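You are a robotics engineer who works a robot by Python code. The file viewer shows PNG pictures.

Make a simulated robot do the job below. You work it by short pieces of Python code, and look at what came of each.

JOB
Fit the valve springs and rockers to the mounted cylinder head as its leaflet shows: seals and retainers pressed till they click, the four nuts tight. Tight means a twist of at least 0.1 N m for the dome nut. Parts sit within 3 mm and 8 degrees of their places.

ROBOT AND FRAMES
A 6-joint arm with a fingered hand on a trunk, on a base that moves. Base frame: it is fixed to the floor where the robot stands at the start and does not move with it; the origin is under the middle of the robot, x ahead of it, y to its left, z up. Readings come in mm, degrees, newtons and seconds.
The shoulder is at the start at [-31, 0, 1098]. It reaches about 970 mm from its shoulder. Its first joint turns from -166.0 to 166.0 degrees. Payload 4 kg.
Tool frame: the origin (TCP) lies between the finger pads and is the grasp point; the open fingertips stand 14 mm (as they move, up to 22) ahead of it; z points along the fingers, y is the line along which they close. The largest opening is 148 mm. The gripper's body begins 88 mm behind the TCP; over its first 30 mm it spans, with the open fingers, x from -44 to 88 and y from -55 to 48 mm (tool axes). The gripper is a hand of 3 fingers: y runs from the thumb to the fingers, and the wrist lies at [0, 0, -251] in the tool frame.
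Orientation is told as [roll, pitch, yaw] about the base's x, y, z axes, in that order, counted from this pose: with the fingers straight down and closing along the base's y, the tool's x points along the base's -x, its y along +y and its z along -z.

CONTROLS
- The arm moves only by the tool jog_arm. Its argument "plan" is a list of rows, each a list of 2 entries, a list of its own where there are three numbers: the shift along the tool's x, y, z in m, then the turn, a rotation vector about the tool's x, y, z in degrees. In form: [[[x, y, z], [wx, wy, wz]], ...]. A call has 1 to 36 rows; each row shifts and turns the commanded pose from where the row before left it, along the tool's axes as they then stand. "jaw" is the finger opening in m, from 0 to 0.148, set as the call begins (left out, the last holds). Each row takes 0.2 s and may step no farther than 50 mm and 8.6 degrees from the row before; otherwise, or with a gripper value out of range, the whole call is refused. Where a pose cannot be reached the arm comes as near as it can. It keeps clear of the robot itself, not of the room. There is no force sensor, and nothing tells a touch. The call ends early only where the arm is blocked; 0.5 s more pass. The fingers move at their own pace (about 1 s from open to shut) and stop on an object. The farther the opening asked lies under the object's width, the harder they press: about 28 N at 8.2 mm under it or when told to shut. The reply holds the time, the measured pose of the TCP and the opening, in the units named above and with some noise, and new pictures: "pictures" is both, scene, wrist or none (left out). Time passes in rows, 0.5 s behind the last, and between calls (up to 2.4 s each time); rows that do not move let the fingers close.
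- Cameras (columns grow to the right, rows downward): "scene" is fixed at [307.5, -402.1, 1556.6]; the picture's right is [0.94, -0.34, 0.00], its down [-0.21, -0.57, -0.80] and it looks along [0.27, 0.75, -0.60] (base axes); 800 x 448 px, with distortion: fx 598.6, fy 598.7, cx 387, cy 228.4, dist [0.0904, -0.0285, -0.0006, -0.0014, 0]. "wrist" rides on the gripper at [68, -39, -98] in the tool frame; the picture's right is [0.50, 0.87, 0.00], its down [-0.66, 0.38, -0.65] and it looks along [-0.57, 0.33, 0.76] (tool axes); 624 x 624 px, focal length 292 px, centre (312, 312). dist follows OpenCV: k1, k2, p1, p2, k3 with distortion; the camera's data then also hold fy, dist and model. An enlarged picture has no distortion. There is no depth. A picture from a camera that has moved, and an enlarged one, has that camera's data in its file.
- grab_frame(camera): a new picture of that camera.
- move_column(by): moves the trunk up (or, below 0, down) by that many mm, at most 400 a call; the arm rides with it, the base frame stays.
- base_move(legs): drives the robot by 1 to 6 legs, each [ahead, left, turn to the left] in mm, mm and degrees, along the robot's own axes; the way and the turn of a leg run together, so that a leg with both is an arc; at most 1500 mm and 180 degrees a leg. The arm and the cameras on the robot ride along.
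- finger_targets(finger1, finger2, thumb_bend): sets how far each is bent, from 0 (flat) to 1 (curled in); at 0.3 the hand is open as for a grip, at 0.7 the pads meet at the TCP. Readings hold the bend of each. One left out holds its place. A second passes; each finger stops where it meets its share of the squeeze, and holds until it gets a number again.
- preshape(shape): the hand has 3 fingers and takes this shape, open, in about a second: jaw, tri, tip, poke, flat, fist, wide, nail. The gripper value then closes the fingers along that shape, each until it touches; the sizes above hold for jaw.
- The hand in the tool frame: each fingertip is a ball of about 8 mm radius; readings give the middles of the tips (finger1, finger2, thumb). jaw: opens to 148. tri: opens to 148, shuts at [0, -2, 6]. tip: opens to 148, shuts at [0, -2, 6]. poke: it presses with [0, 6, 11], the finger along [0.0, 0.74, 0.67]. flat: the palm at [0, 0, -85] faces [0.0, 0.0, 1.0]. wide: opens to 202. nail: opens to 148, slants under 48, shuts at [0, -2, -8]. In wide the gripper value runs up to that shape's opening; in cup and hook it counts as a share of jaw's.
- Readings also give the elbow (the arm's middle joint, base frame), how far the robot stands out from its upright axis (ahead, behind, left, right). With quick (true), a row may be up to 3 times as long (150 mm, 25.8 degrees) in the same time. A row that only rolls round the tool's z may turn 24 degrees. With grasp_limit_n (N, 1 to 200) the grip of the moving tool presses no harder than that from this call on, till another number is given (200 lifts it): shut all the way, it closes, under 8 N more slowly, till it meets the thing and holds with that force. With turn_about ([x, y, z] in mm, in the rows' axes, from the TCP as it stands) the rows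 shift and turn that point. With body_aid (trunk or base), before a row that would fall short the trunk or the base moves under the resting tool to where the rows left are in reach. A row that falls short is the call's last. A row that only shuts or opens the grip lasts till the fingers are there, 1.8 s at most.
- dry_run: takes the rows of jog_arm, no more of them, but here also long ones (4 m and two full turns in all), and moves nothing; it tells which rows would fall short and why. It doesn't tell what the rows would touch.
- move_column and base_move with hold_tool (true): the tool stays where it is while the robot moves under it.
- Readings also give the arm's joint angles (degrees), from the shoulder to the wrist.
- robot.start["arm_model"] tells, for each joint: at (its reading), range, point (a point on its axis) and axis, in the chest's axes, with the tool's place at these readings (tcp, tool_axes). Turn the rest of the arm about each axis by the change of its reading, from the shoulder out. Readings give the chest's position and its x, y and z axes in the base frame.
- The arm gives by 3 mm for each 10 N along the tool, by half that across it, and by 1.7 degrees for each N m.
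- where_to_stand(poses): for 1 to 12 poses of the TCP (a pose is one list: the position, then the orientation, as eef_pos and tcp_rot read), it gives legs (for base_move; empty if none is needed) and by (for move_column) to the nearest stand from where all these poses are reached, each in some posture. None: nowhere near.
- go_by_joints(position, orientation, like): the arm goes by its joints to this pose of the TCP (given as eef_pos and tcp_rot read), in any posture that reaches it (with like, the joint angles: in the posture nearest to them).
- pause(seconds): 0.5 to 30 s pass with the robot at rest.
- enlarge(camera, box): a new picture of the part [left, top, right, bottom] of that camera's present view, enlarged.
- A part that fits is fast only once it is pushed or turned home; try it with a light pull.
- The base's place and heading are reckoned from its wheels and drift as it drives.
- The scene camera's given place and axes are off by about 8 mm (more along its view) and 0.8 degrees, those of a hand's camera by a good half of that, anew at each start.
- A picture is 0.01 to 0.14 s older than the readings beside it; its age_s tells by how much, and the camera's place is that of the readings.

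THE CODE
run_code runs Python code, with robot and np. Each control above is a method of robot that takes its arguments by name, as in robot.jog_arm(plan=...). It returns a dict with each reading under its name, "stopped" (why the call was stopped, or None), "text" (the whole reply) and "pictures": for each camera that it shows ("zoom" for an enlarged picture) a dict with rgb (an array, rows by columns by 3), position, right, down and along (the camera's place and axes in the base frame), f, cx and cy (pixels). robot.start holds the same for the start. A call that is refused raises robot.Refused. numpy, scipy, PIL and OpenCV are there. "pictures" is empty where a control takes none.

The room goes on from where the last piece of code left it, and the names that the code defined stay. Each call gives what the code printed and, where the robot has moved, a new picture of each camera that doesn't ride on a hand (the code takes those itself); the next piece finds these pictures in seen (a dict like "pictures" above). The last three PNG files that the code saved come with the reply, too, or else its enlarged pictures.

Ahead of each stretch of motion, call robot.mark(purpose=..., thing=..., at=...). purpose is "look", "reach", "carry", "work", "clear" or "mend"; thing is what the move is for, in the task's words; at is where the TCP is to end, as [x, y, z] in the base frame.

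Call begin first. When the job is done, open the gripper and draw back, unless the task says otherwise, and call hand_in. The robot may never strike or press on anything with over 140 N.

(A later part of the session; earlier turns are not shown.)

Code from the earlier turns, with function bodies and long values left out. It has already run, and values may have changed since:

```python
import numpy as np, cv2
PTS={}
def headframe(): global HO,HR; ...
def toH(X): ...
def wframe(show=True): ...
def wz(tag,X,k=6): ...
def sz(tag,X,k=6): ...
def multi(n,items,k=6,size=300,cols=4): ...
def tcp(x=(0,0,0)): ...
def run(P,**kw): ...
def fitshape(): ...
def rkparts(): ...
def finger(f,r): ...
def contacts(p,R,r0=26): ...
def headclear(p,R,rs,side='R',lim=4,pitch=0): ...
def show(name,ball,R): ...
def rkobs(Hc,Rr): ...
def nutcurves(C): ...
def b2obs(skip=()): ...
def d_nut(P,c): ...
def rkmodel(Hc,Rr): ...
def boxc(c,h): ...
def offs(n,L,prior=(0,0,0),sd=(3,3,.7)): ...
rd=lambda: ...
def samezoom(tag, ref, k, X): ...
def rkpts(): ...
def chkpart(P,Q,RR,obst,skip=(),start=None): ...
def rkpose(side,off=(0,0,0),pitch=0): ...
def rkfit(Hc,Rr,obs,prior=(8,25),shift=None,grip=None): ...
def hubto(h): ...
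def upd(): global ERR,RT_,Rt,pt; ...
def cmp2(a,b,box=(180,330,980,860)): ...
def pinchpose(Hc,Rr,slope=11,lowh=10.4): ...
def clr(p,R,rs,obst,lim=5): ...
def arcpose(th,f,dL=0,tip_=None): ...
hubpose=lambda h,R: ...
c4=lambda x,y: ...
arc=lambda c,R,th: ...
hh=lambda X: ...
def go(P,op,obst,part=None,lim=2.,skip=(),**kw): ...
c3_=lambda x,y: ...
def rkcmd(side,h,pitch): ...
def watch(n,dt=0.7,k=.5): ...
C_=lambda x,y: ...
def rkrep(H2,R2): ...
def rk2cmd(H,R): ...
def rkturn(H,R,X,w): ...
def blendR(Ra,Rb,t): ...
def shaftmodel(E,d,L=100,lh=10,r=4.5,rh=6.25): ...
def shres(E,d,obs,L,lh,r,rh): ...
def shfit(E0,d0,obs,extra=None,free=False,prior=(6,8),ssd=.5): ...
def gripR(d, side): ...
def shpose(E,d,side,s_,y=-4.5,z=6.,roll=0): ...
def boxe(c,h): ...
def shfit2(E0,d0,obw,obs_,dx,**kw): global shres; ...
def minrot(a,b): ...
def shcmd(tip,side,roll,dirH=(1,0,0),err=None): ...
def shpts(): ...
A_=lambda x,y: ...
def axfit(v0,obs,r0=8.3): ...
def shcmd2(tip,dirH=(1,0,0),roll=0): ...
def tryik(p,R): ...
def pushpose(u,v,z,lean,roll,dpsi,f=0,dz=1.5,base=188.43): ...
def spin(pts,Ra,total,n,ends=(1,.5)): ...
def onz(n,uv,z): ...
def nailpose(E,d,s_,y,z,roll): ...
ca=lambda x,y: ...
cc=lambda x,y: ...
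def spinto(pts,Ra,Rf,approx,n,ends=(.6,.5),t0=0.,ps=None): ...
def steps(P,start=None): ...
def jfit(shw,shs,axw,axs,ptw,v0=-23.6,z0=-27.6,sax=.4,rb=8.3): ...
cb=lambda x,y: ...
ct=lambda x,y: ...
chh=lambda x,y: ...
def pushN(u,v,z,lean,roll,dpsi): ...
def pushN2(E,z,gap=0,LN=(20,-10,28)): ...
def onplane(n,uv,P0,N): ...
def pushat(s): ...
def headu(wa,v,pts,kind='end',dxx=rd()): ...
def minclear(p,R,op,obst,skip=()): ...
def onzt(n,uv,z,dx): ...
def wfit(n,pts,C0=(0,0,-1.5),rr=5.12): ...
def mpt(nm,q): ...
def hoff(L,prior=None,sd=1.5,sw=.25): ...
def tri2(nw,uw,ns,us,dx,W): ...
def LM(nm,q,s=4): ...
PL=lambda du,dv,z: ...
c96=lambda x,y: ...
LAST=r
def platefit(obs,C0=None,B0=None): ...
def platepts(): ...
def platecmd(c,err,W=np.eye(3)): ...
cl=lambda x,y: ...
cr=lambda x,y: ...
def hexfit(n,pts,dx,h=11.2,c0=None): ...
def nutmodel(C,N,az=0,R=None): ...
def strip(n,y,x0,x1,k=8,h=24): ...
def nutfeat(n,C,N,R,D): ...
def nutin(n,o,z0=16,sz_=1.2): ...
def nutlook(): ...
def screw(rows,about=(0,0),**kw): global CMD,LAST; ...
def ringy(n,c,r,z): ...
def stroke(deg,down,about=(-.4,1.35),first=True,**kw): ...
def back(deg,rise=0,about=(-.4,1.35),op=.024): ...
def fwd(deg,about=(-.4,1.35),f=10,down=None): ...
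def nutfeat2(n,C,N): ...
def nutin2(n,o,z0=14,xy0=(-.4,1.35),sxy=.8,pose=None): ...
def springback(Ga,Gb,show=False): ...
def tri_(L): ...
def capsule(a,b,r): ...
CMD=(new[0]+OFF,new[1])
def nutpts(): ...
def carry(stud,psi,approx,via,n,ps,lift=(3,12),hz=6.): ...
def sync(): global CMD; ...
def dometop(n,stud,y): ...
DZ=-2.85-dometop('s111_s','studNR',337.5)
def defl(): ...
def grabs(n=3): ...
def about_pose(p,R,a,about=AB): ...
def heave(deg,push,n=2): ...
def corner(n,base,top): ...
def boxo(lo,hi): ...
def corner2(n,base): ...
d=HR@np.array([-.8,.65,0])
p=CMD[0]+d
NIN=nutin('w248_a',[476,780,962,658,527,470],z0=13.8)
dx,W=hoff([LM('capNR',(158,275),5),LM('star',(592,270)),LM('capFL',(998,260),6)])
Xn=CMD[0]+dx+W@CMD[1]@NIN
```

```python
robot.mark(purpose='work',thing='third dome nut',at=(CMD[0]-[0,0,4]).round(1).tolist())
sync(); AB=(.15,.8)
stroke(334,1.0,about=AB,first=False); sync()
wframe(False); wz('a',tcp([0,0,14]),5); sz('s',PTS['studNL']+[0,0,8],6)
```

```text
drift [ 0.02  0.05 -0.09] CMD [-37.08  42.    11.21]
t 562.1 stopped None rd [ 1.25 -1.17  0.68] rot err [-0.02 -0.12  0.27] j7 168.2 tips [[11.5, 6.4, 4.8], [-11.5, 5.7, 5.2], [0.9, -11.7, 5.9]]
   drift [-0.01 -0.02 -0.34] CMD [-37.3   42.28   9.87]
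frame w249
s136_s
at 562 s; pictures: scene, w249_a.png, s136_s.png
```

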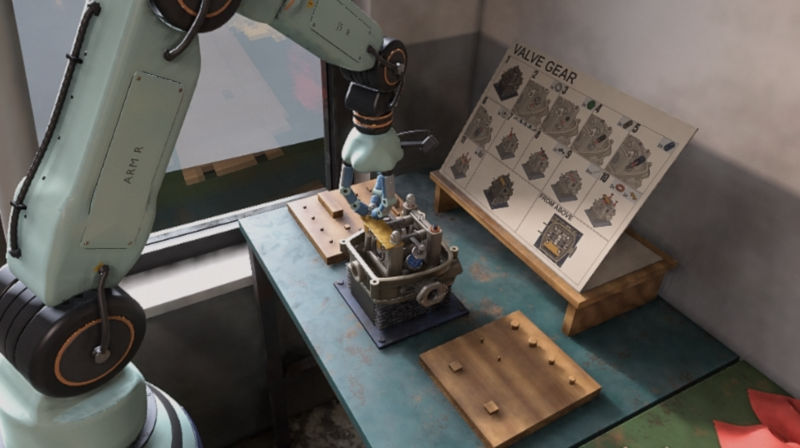

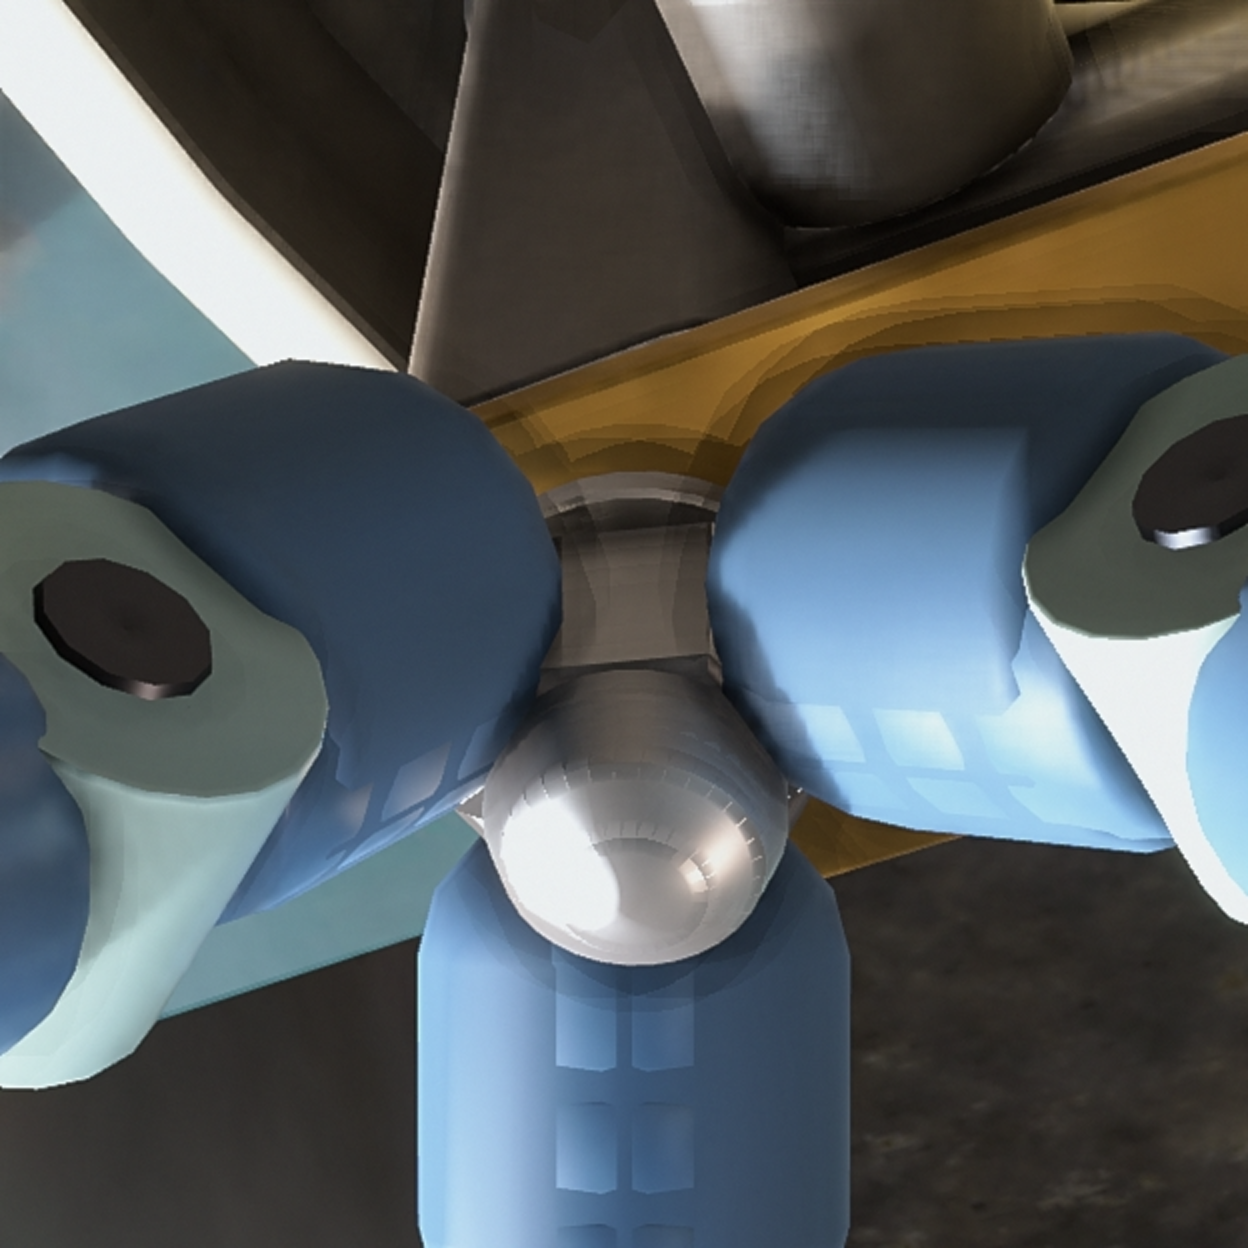

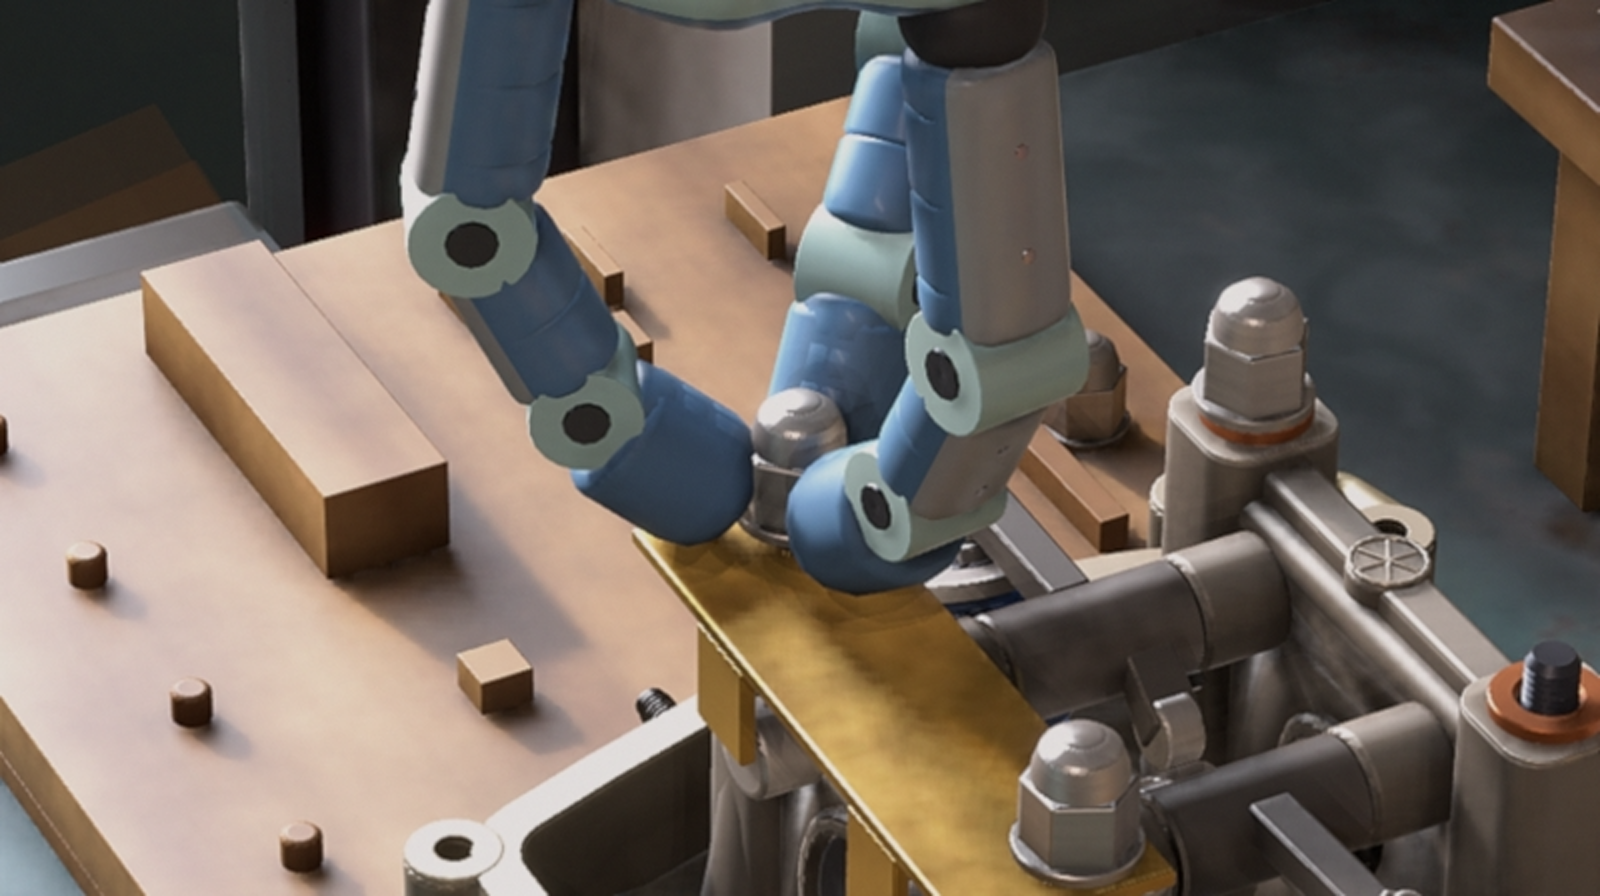

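```python
print(dometop('s136_s','studNL',388)+DZ)
AB=(0,1.1)
back(336,3.0,about=AB); sync(); fwd(336,about=AB,down=.7); sync()
sz('s',PTS['studNL']+[0,0,8],6)
back(336,0.4,about=AB); sync(); fwd(336,about=AB,down=.7); sync()
wframe(False); wz('a',tcp([0,0,14]),5); sz('s',PTS['studNL']+[0,0,8],6)
```

```text
-3.100883453769729
t 566.1 stopped None rd [ 0.59  0.14 -0.68] rot err [-0.13  0.18 -0.17] j7 -168.0 tips [[17.6, 10.5, 6.5], [-17.3, 10.3, 5.6], [-0.1, -19.2, 6.4]]
   drift [ 0.03  0.08 -0.22] CMD [-37.08  41.95  12.65]
t 570.2 stopped None rd [ 1.82 -0.71 -0.36] rot err [ 0.19 -0.14  0.33] j7 168.3 tips [[11.4, 6.8, 5.6], [-10.8, 5.7, 5.6], [0.0, -11.9, 4.9]]
   drift [ 0.   -0.08  0.73] CMD [-37.27  42.29  12.69]
s137_s
t 574.3 stopped None rd [-1.05 -1.14 -0.99] rot err [-0.11  0.18  0.03] j7 -168.0 tips [[16.6, 9.9, 6.1], [-16.4, 9.8, 5.5], [0.9, -20.9, 6.0]]
   drift [-0.    0.08 -0.43] CMD [-37.08  41.95  12.65]
t 579.2 stopped None rd [ 0.08 -0.86  1.44] rot err [-0.21 -0.05 -0.27] j7 167.8 tips [[10.8, 7.1, 6.0], [-12.0, 5.8, 4.6], [-0.4, -11.7, 6.1]]
   drift [0.13 0.05 0.7 ] CMD [-37.15  42.41  12.65]
frame w250
s138_s
at 579 s; pictures: scene, s137_s.png, w250_a.png, s138_s.png
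```

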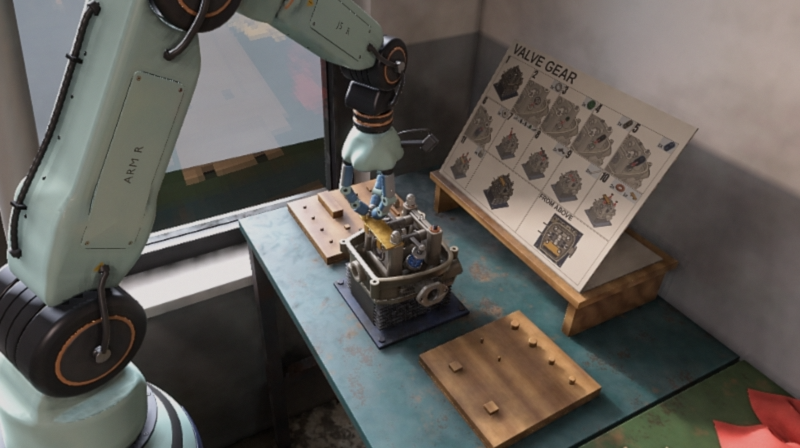

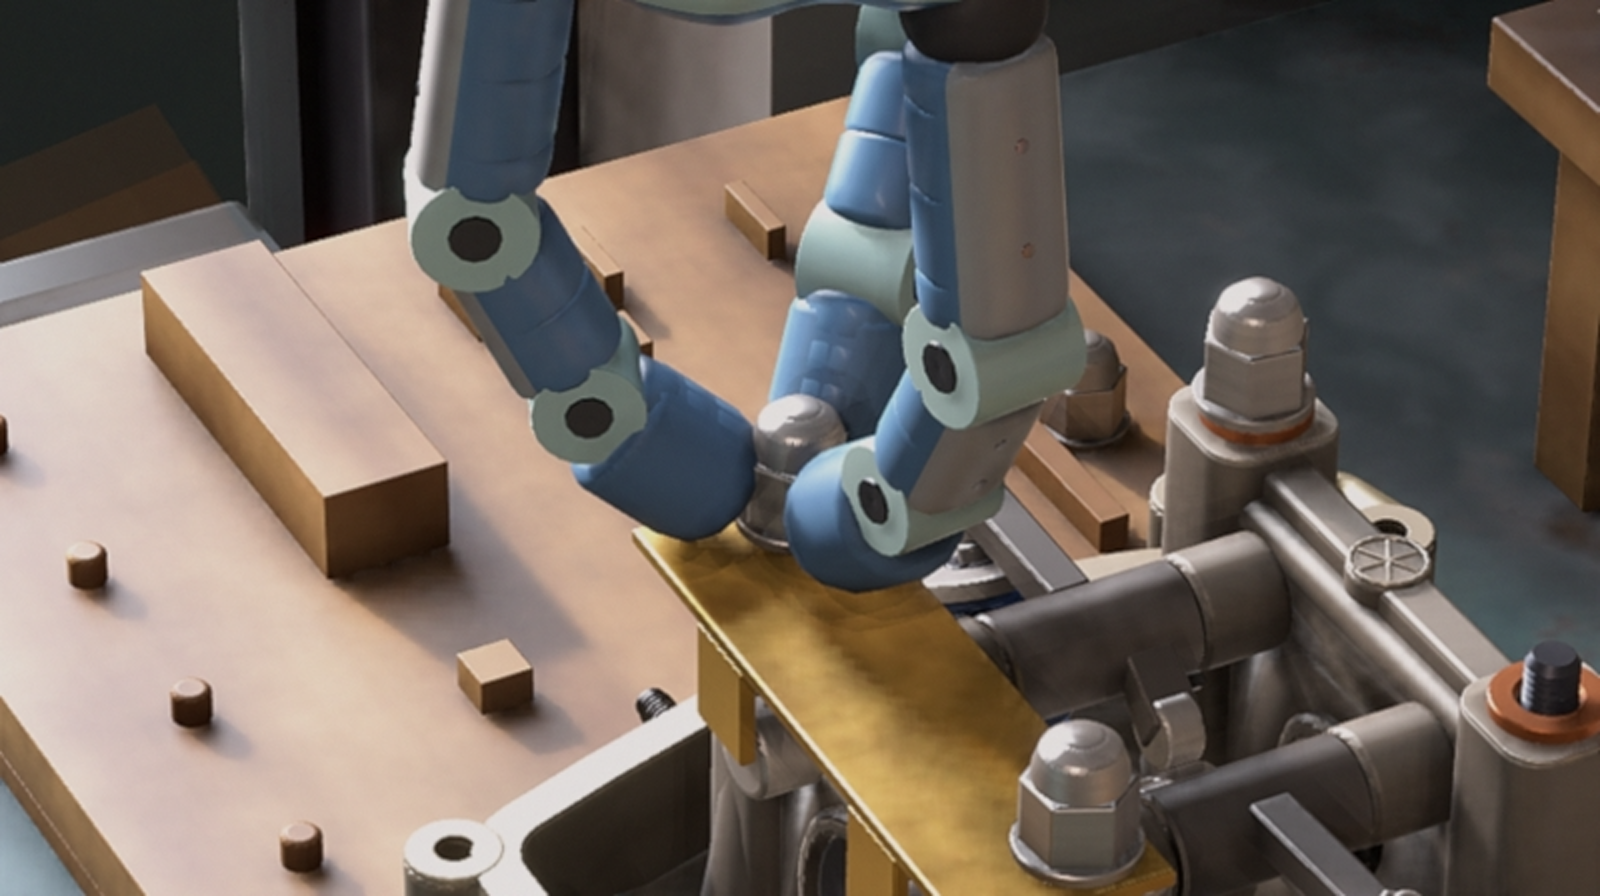

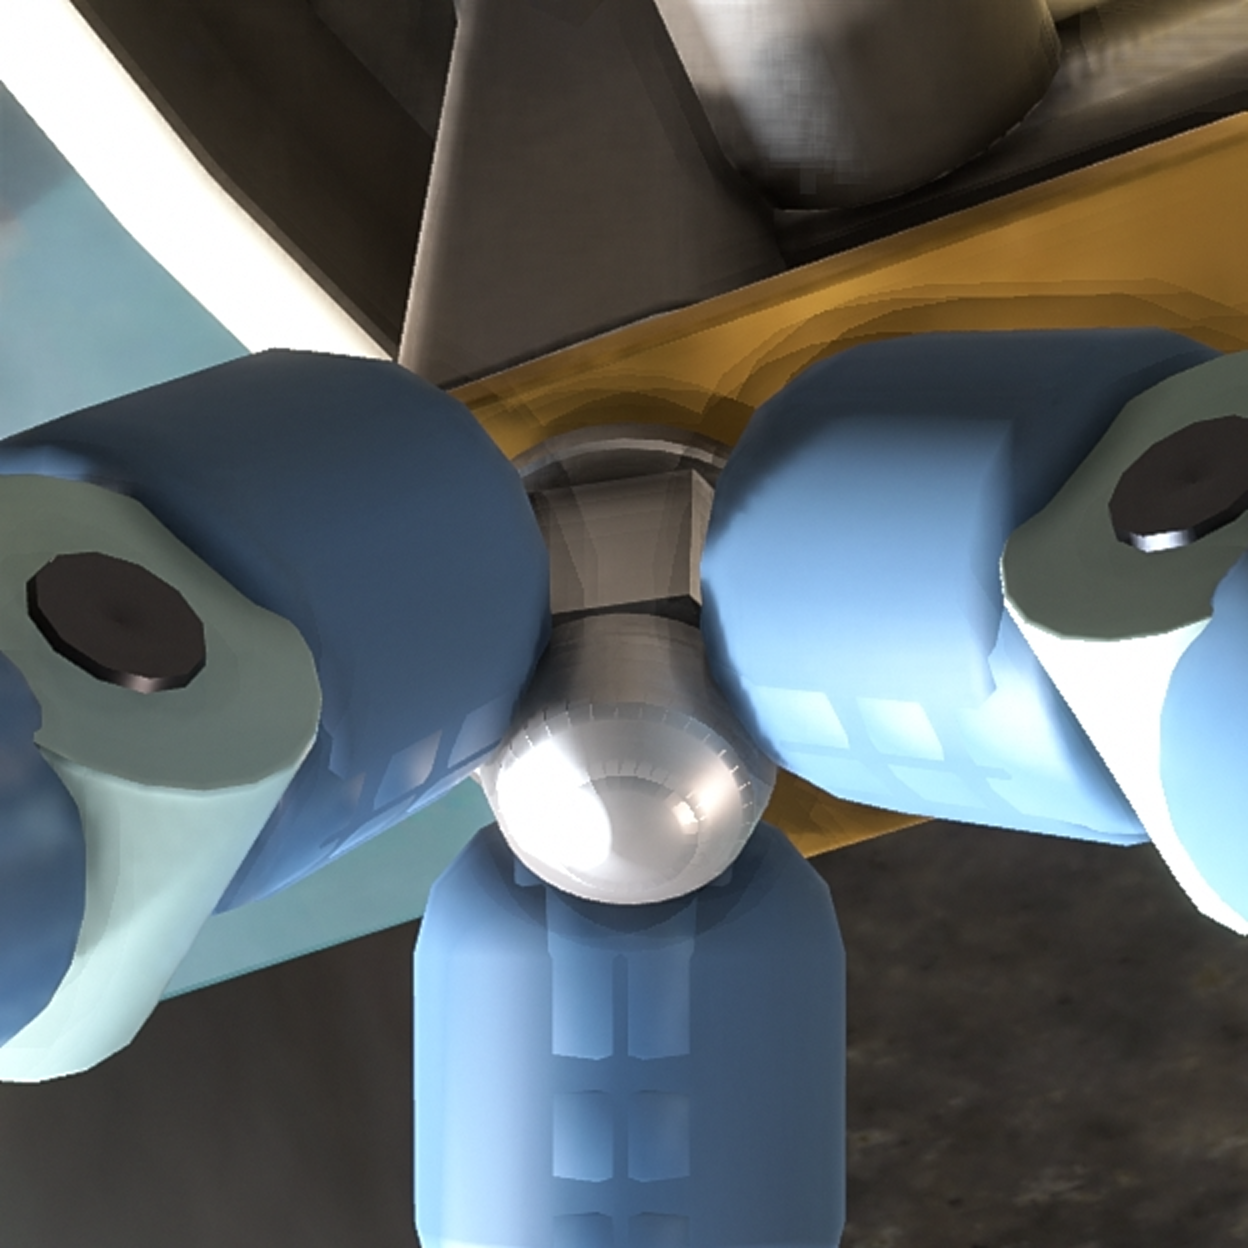

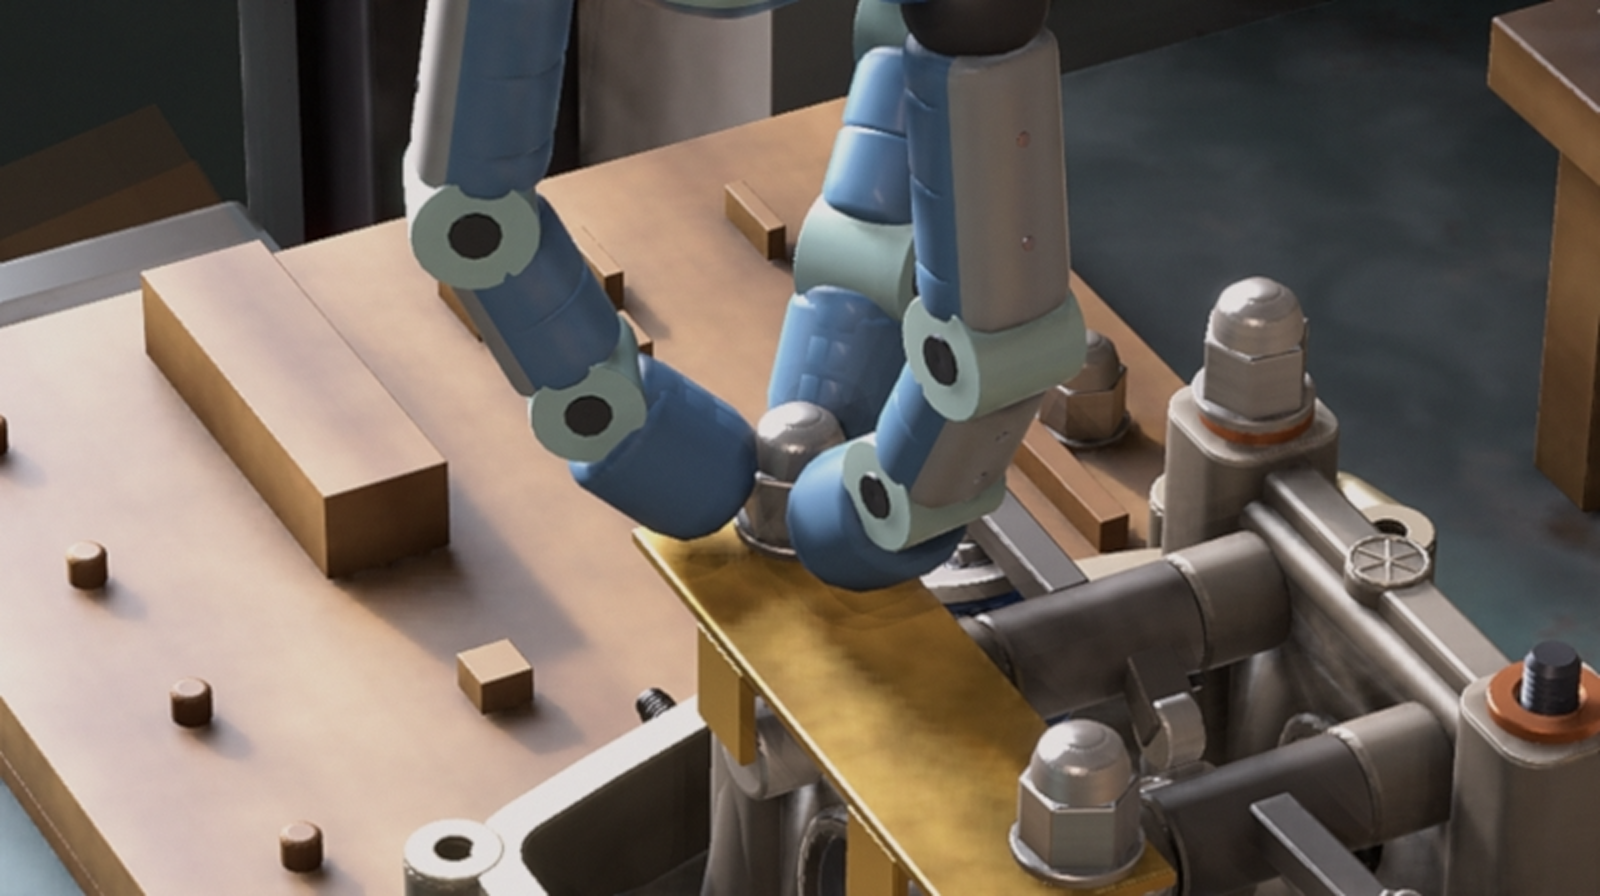

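```python
print(dometop('s137_s','studNL',394.5)+DZ,dometop('s138_s','studNL',402)+DZ)
def helix(deg,down,first=True,**kw):
    n=int(np.ceil(abs(deg)/24)); k=np.round(np.linspace(0,down,n+1),1)
    return screw(([(0,0)] if first else [])+[(float(round(d,1)),round(deg/n,2)) for d in np.diff(k)],about=AB,quick=True,**kw)
helix(-309,2.1,jaw=.024); sync()
wframe(False); wz('b',tcp([0,0,14]),5)
helix(309,1.0,jaw=0,grasp_limit_n=10); sync(); print('bend',round(defl(),1))
wframe(False); wz('a',tcp([0,0,14]),5); sz('s',PTS['studNL']+[0,0,8],6)
```

```text
-4.1984790343442535 -5.464935473468704
t 583.8 stopped None rd [ 0.39  0.23 -0.16] rot err [-0.12 -0.01 -0.16] j7 -141.3 tips [[16.6, 9.9, 6.6], [-16.9, 9.9, 5.9], [0.8, -20.5, 6.1]]
   drift [-0.15 -0.1  -0.  ] CMD [-37.1   41.38  10.55]
frame w251
t 587.9 stopped None rd [-0.74 -0.98 -0.76] rot err [-0.11  0.06  0.32] j7 168.5 tips [[11.0, 6.6, 6.5], [-10.5, 7.4, 4.6], [-0.1, -12.2, 5.9]]
   drift [ 0.11  0.   -0.01] CMD [-37.19  42.31   9.54]
bend 2.1
frame w252
s139_s
at 588 s; pictures: scene, w251_b.png, w252_a.png, s139_s.png
```

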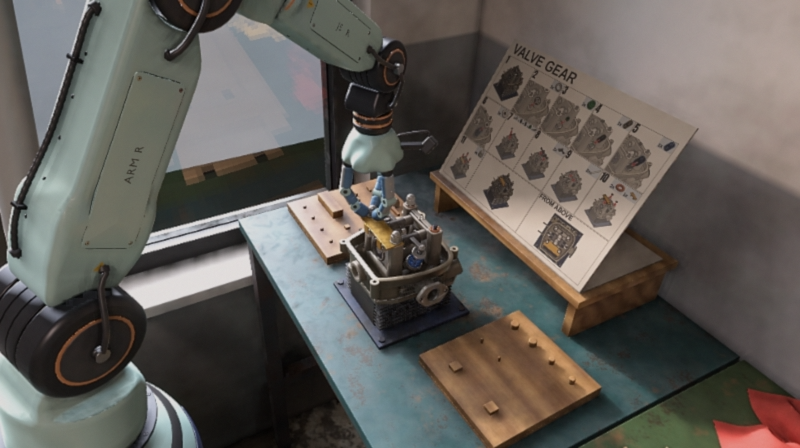

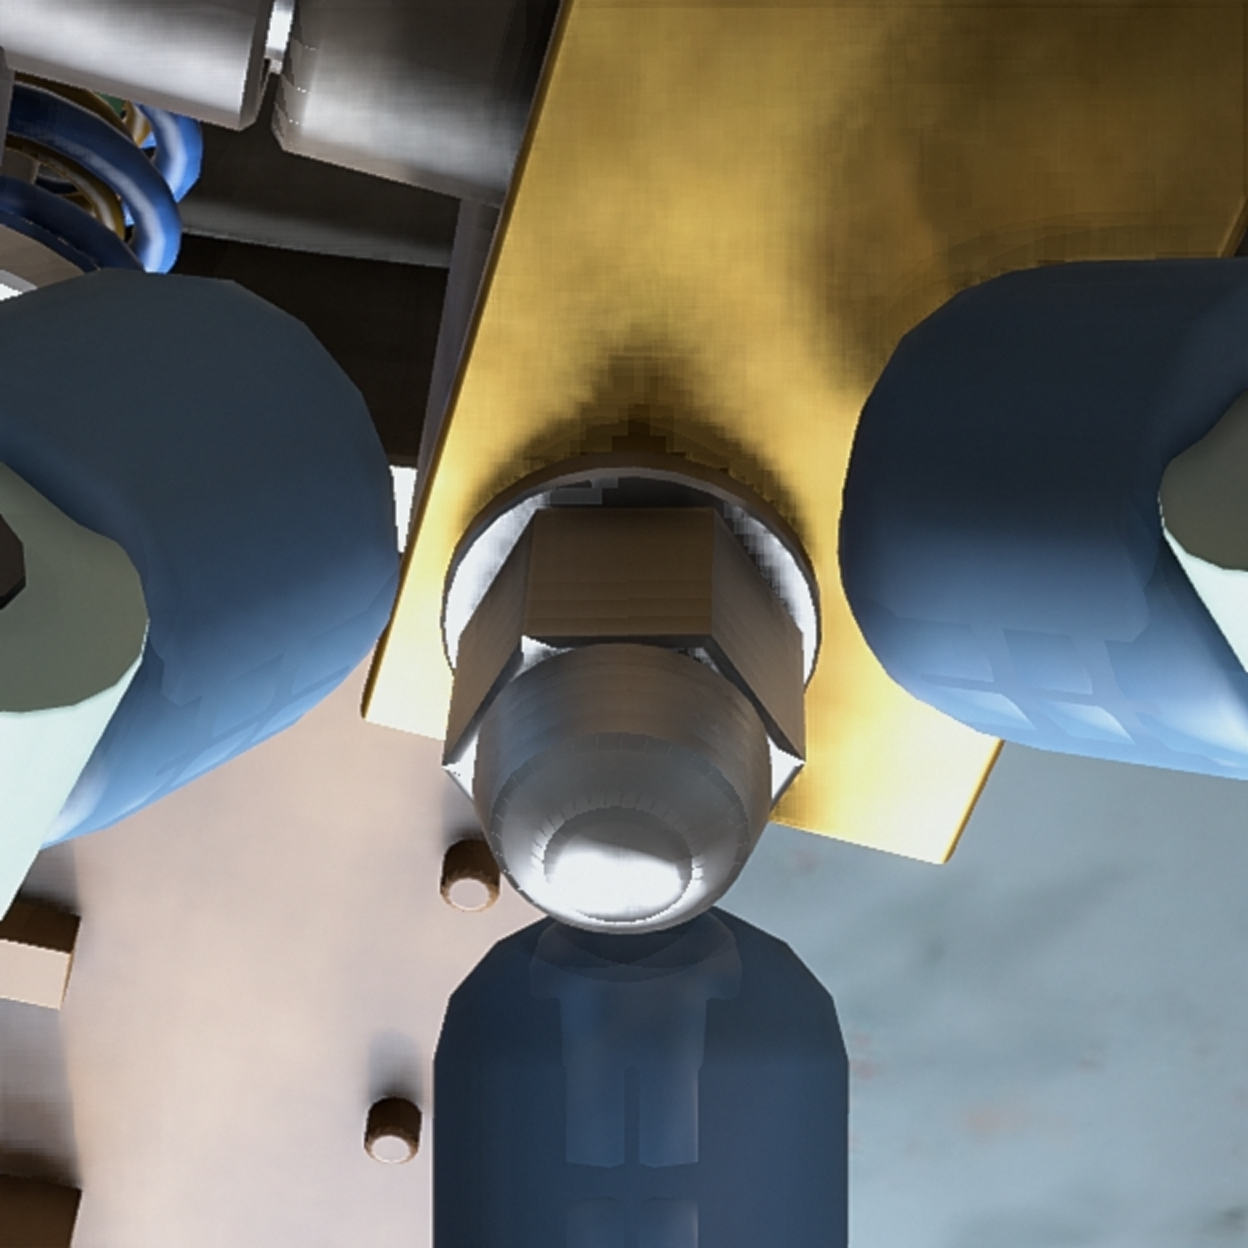

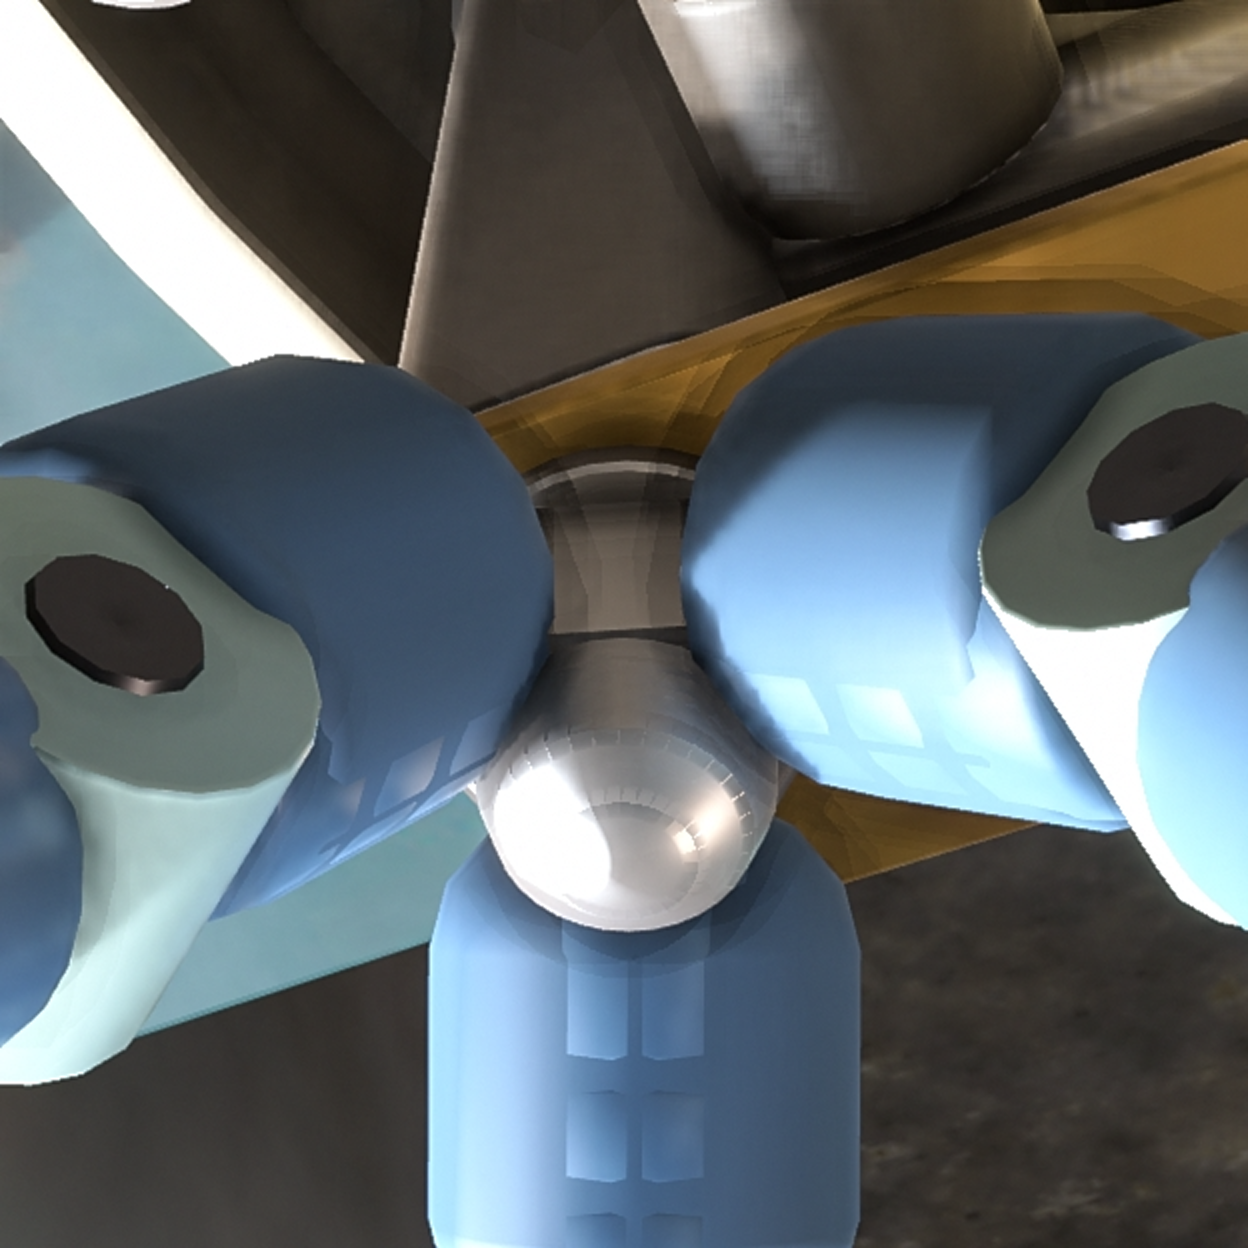

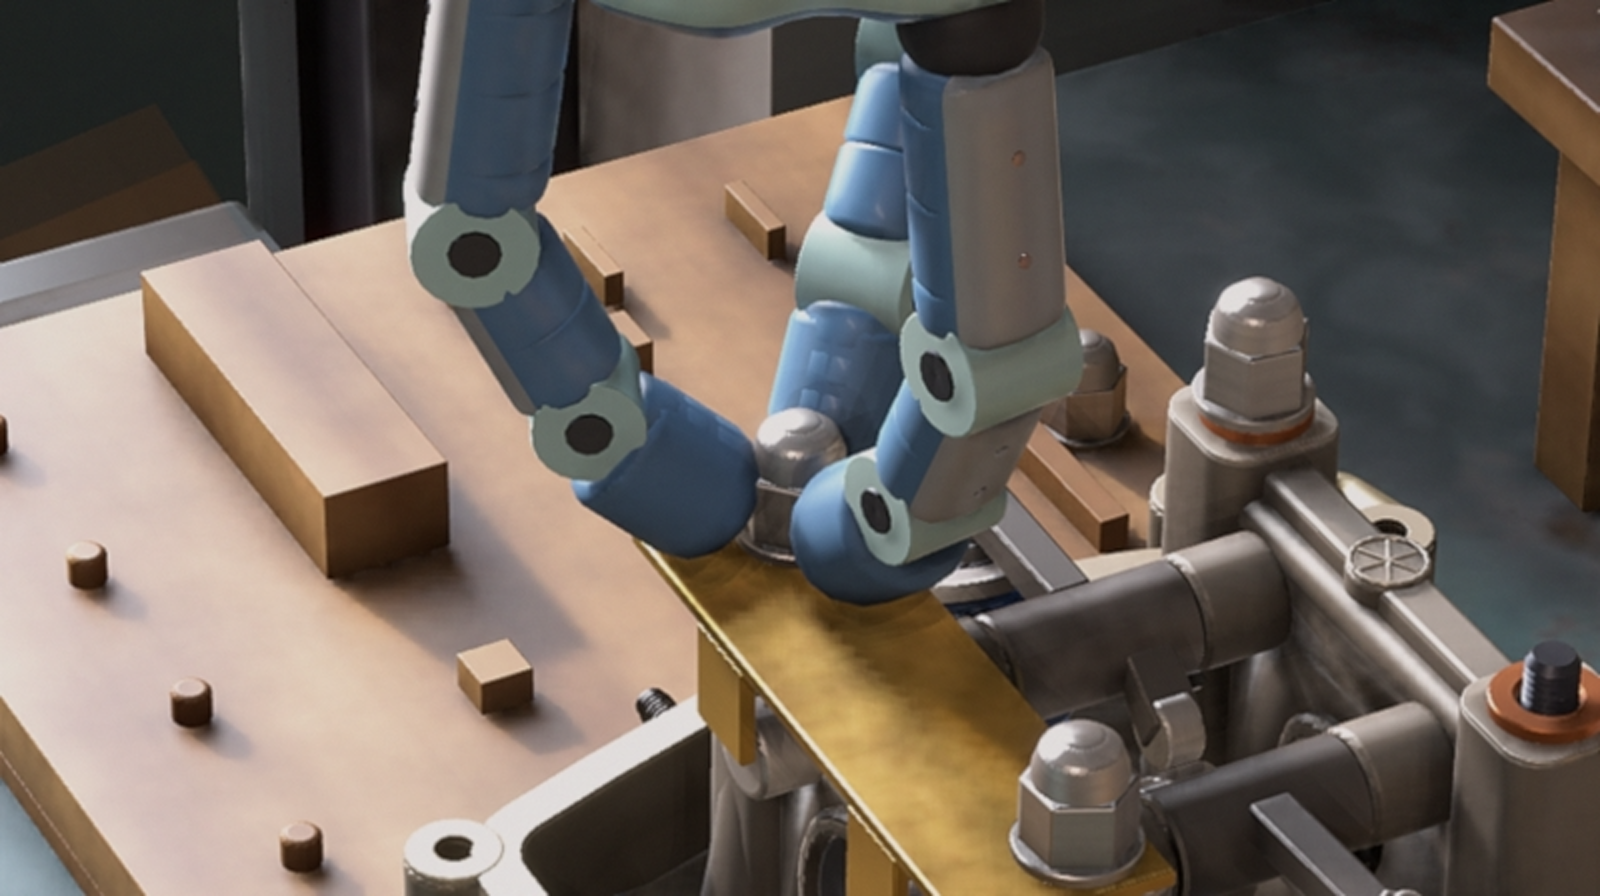

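```python
helix(-183,0.3,jaw=.024)
helix(72,0.2,jaw=0,grasp_limit_n=200); print('bend',round(defl(),1))
for i in range(4):
    if defl()>5.5: break
    screw([(0,20)],about=AB); print('bend',round(defl(),1))
wframe(False); wz('a',tcp([0,0,14]),5)
```

```text
t 590.8 stopped None rd [-0.11 -0.66  0.45] rot err [-0.19  0.12 -0.02] j7 -15.3 tips [[18.3, 9.8, 6.2], [-17.3, 10.4, 6.2], [-0.5, -20.0, 5.7]]
t 593.4 stopped None rd [0.61 0.79 0.05] rot err [ 0.02 -0.2  -0.22] j7 57.1 tips [[11.6, 5.5, 4.7], [-11.2, 7.1, 4.9], [0.1, -10.5, 4.9]]
bend 3.5
t 594.2 stopped None rd [ 0.79  0.74 -0.05] rot err [-0.08 -0.01  0.08] j7 77.4 tips [[11.0, 6.0, 5.0], [-11.2, 7.1, 4.9], [0.1, -10.5, 4.9]]
bend 1.9
t 594.8 stopped None rd [ 1.31  1.54 -1.75] rot err [-0.08  0.09 -0.12] j7 97.2 tips [[11.0, 6.0, 5.0], [-11.2, 7.1, 4.9], [0.1, -10.5, 4.9]]
bend 1.9
t 595.4 stopped None rd [ 1.63 -0.64 -0.85] rot err [-0.09  0.18 -0.22] j7 117.2 tips [[10.5, 5.5, 4.8], [-11.2, 5.8, 4.8], [0.1, -10.5, 4.9]]
bend -0.1
t 596.1 stopped None rd [ 1.74 -0.74 -0.85] rot err [0.11 0.08 0.08] j7 137.4 tips [[10.5, 5.5, 4.8], [-11.2, 5.8, 4.8], [0.1, -10.5, 4.9]]
bend -0.1
frame w253
at 596 s; pictures: scene, w253_a.png
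```

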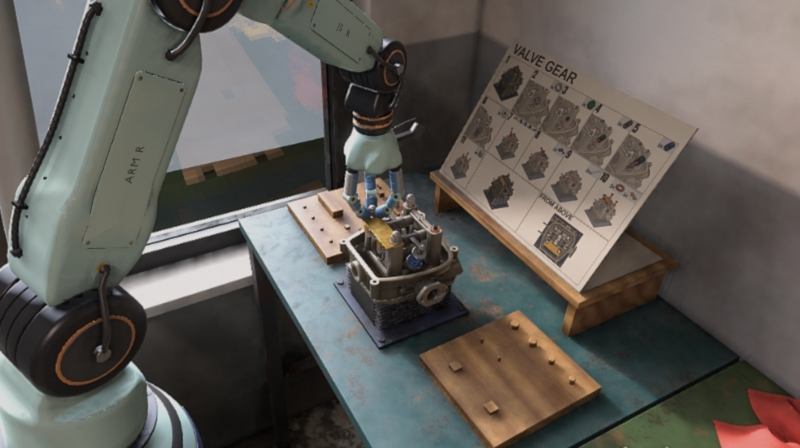

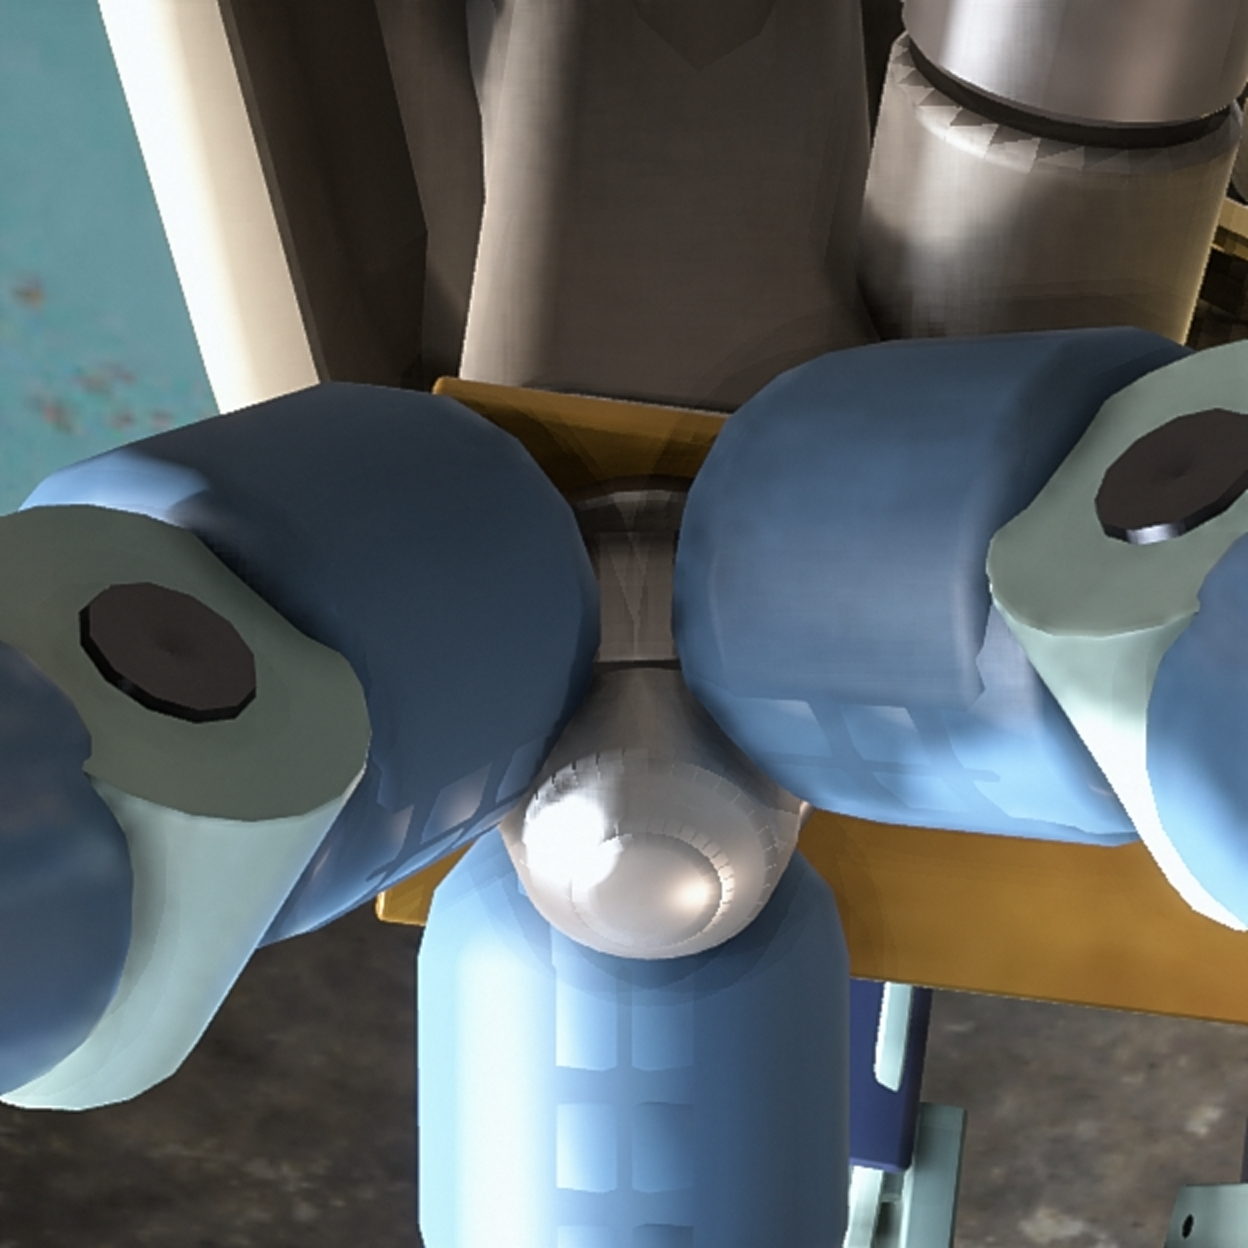

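```python
screw([(0,15),(0,15)],about=AB); print('bend',round(defl(),1))
wframe(False); wz('a',tcp([0,0,14]),5); sz('s',PTS['studNL']+[0,0,8],6)
```

```text
t 596.8 stopped None rd [ 1.17  0.22 -0.25] rot err [-0.01  0.18 -0.22] j7 166.9 tips [[10.9, 5.5, 5.6], [-11.3, 7.0, 5.6], [0.1, -10.5, 4.9]]
bend 2.5
frame w254
s140_s
at 597 s; pictures: scene, w254_a.png, s140_s.png
```

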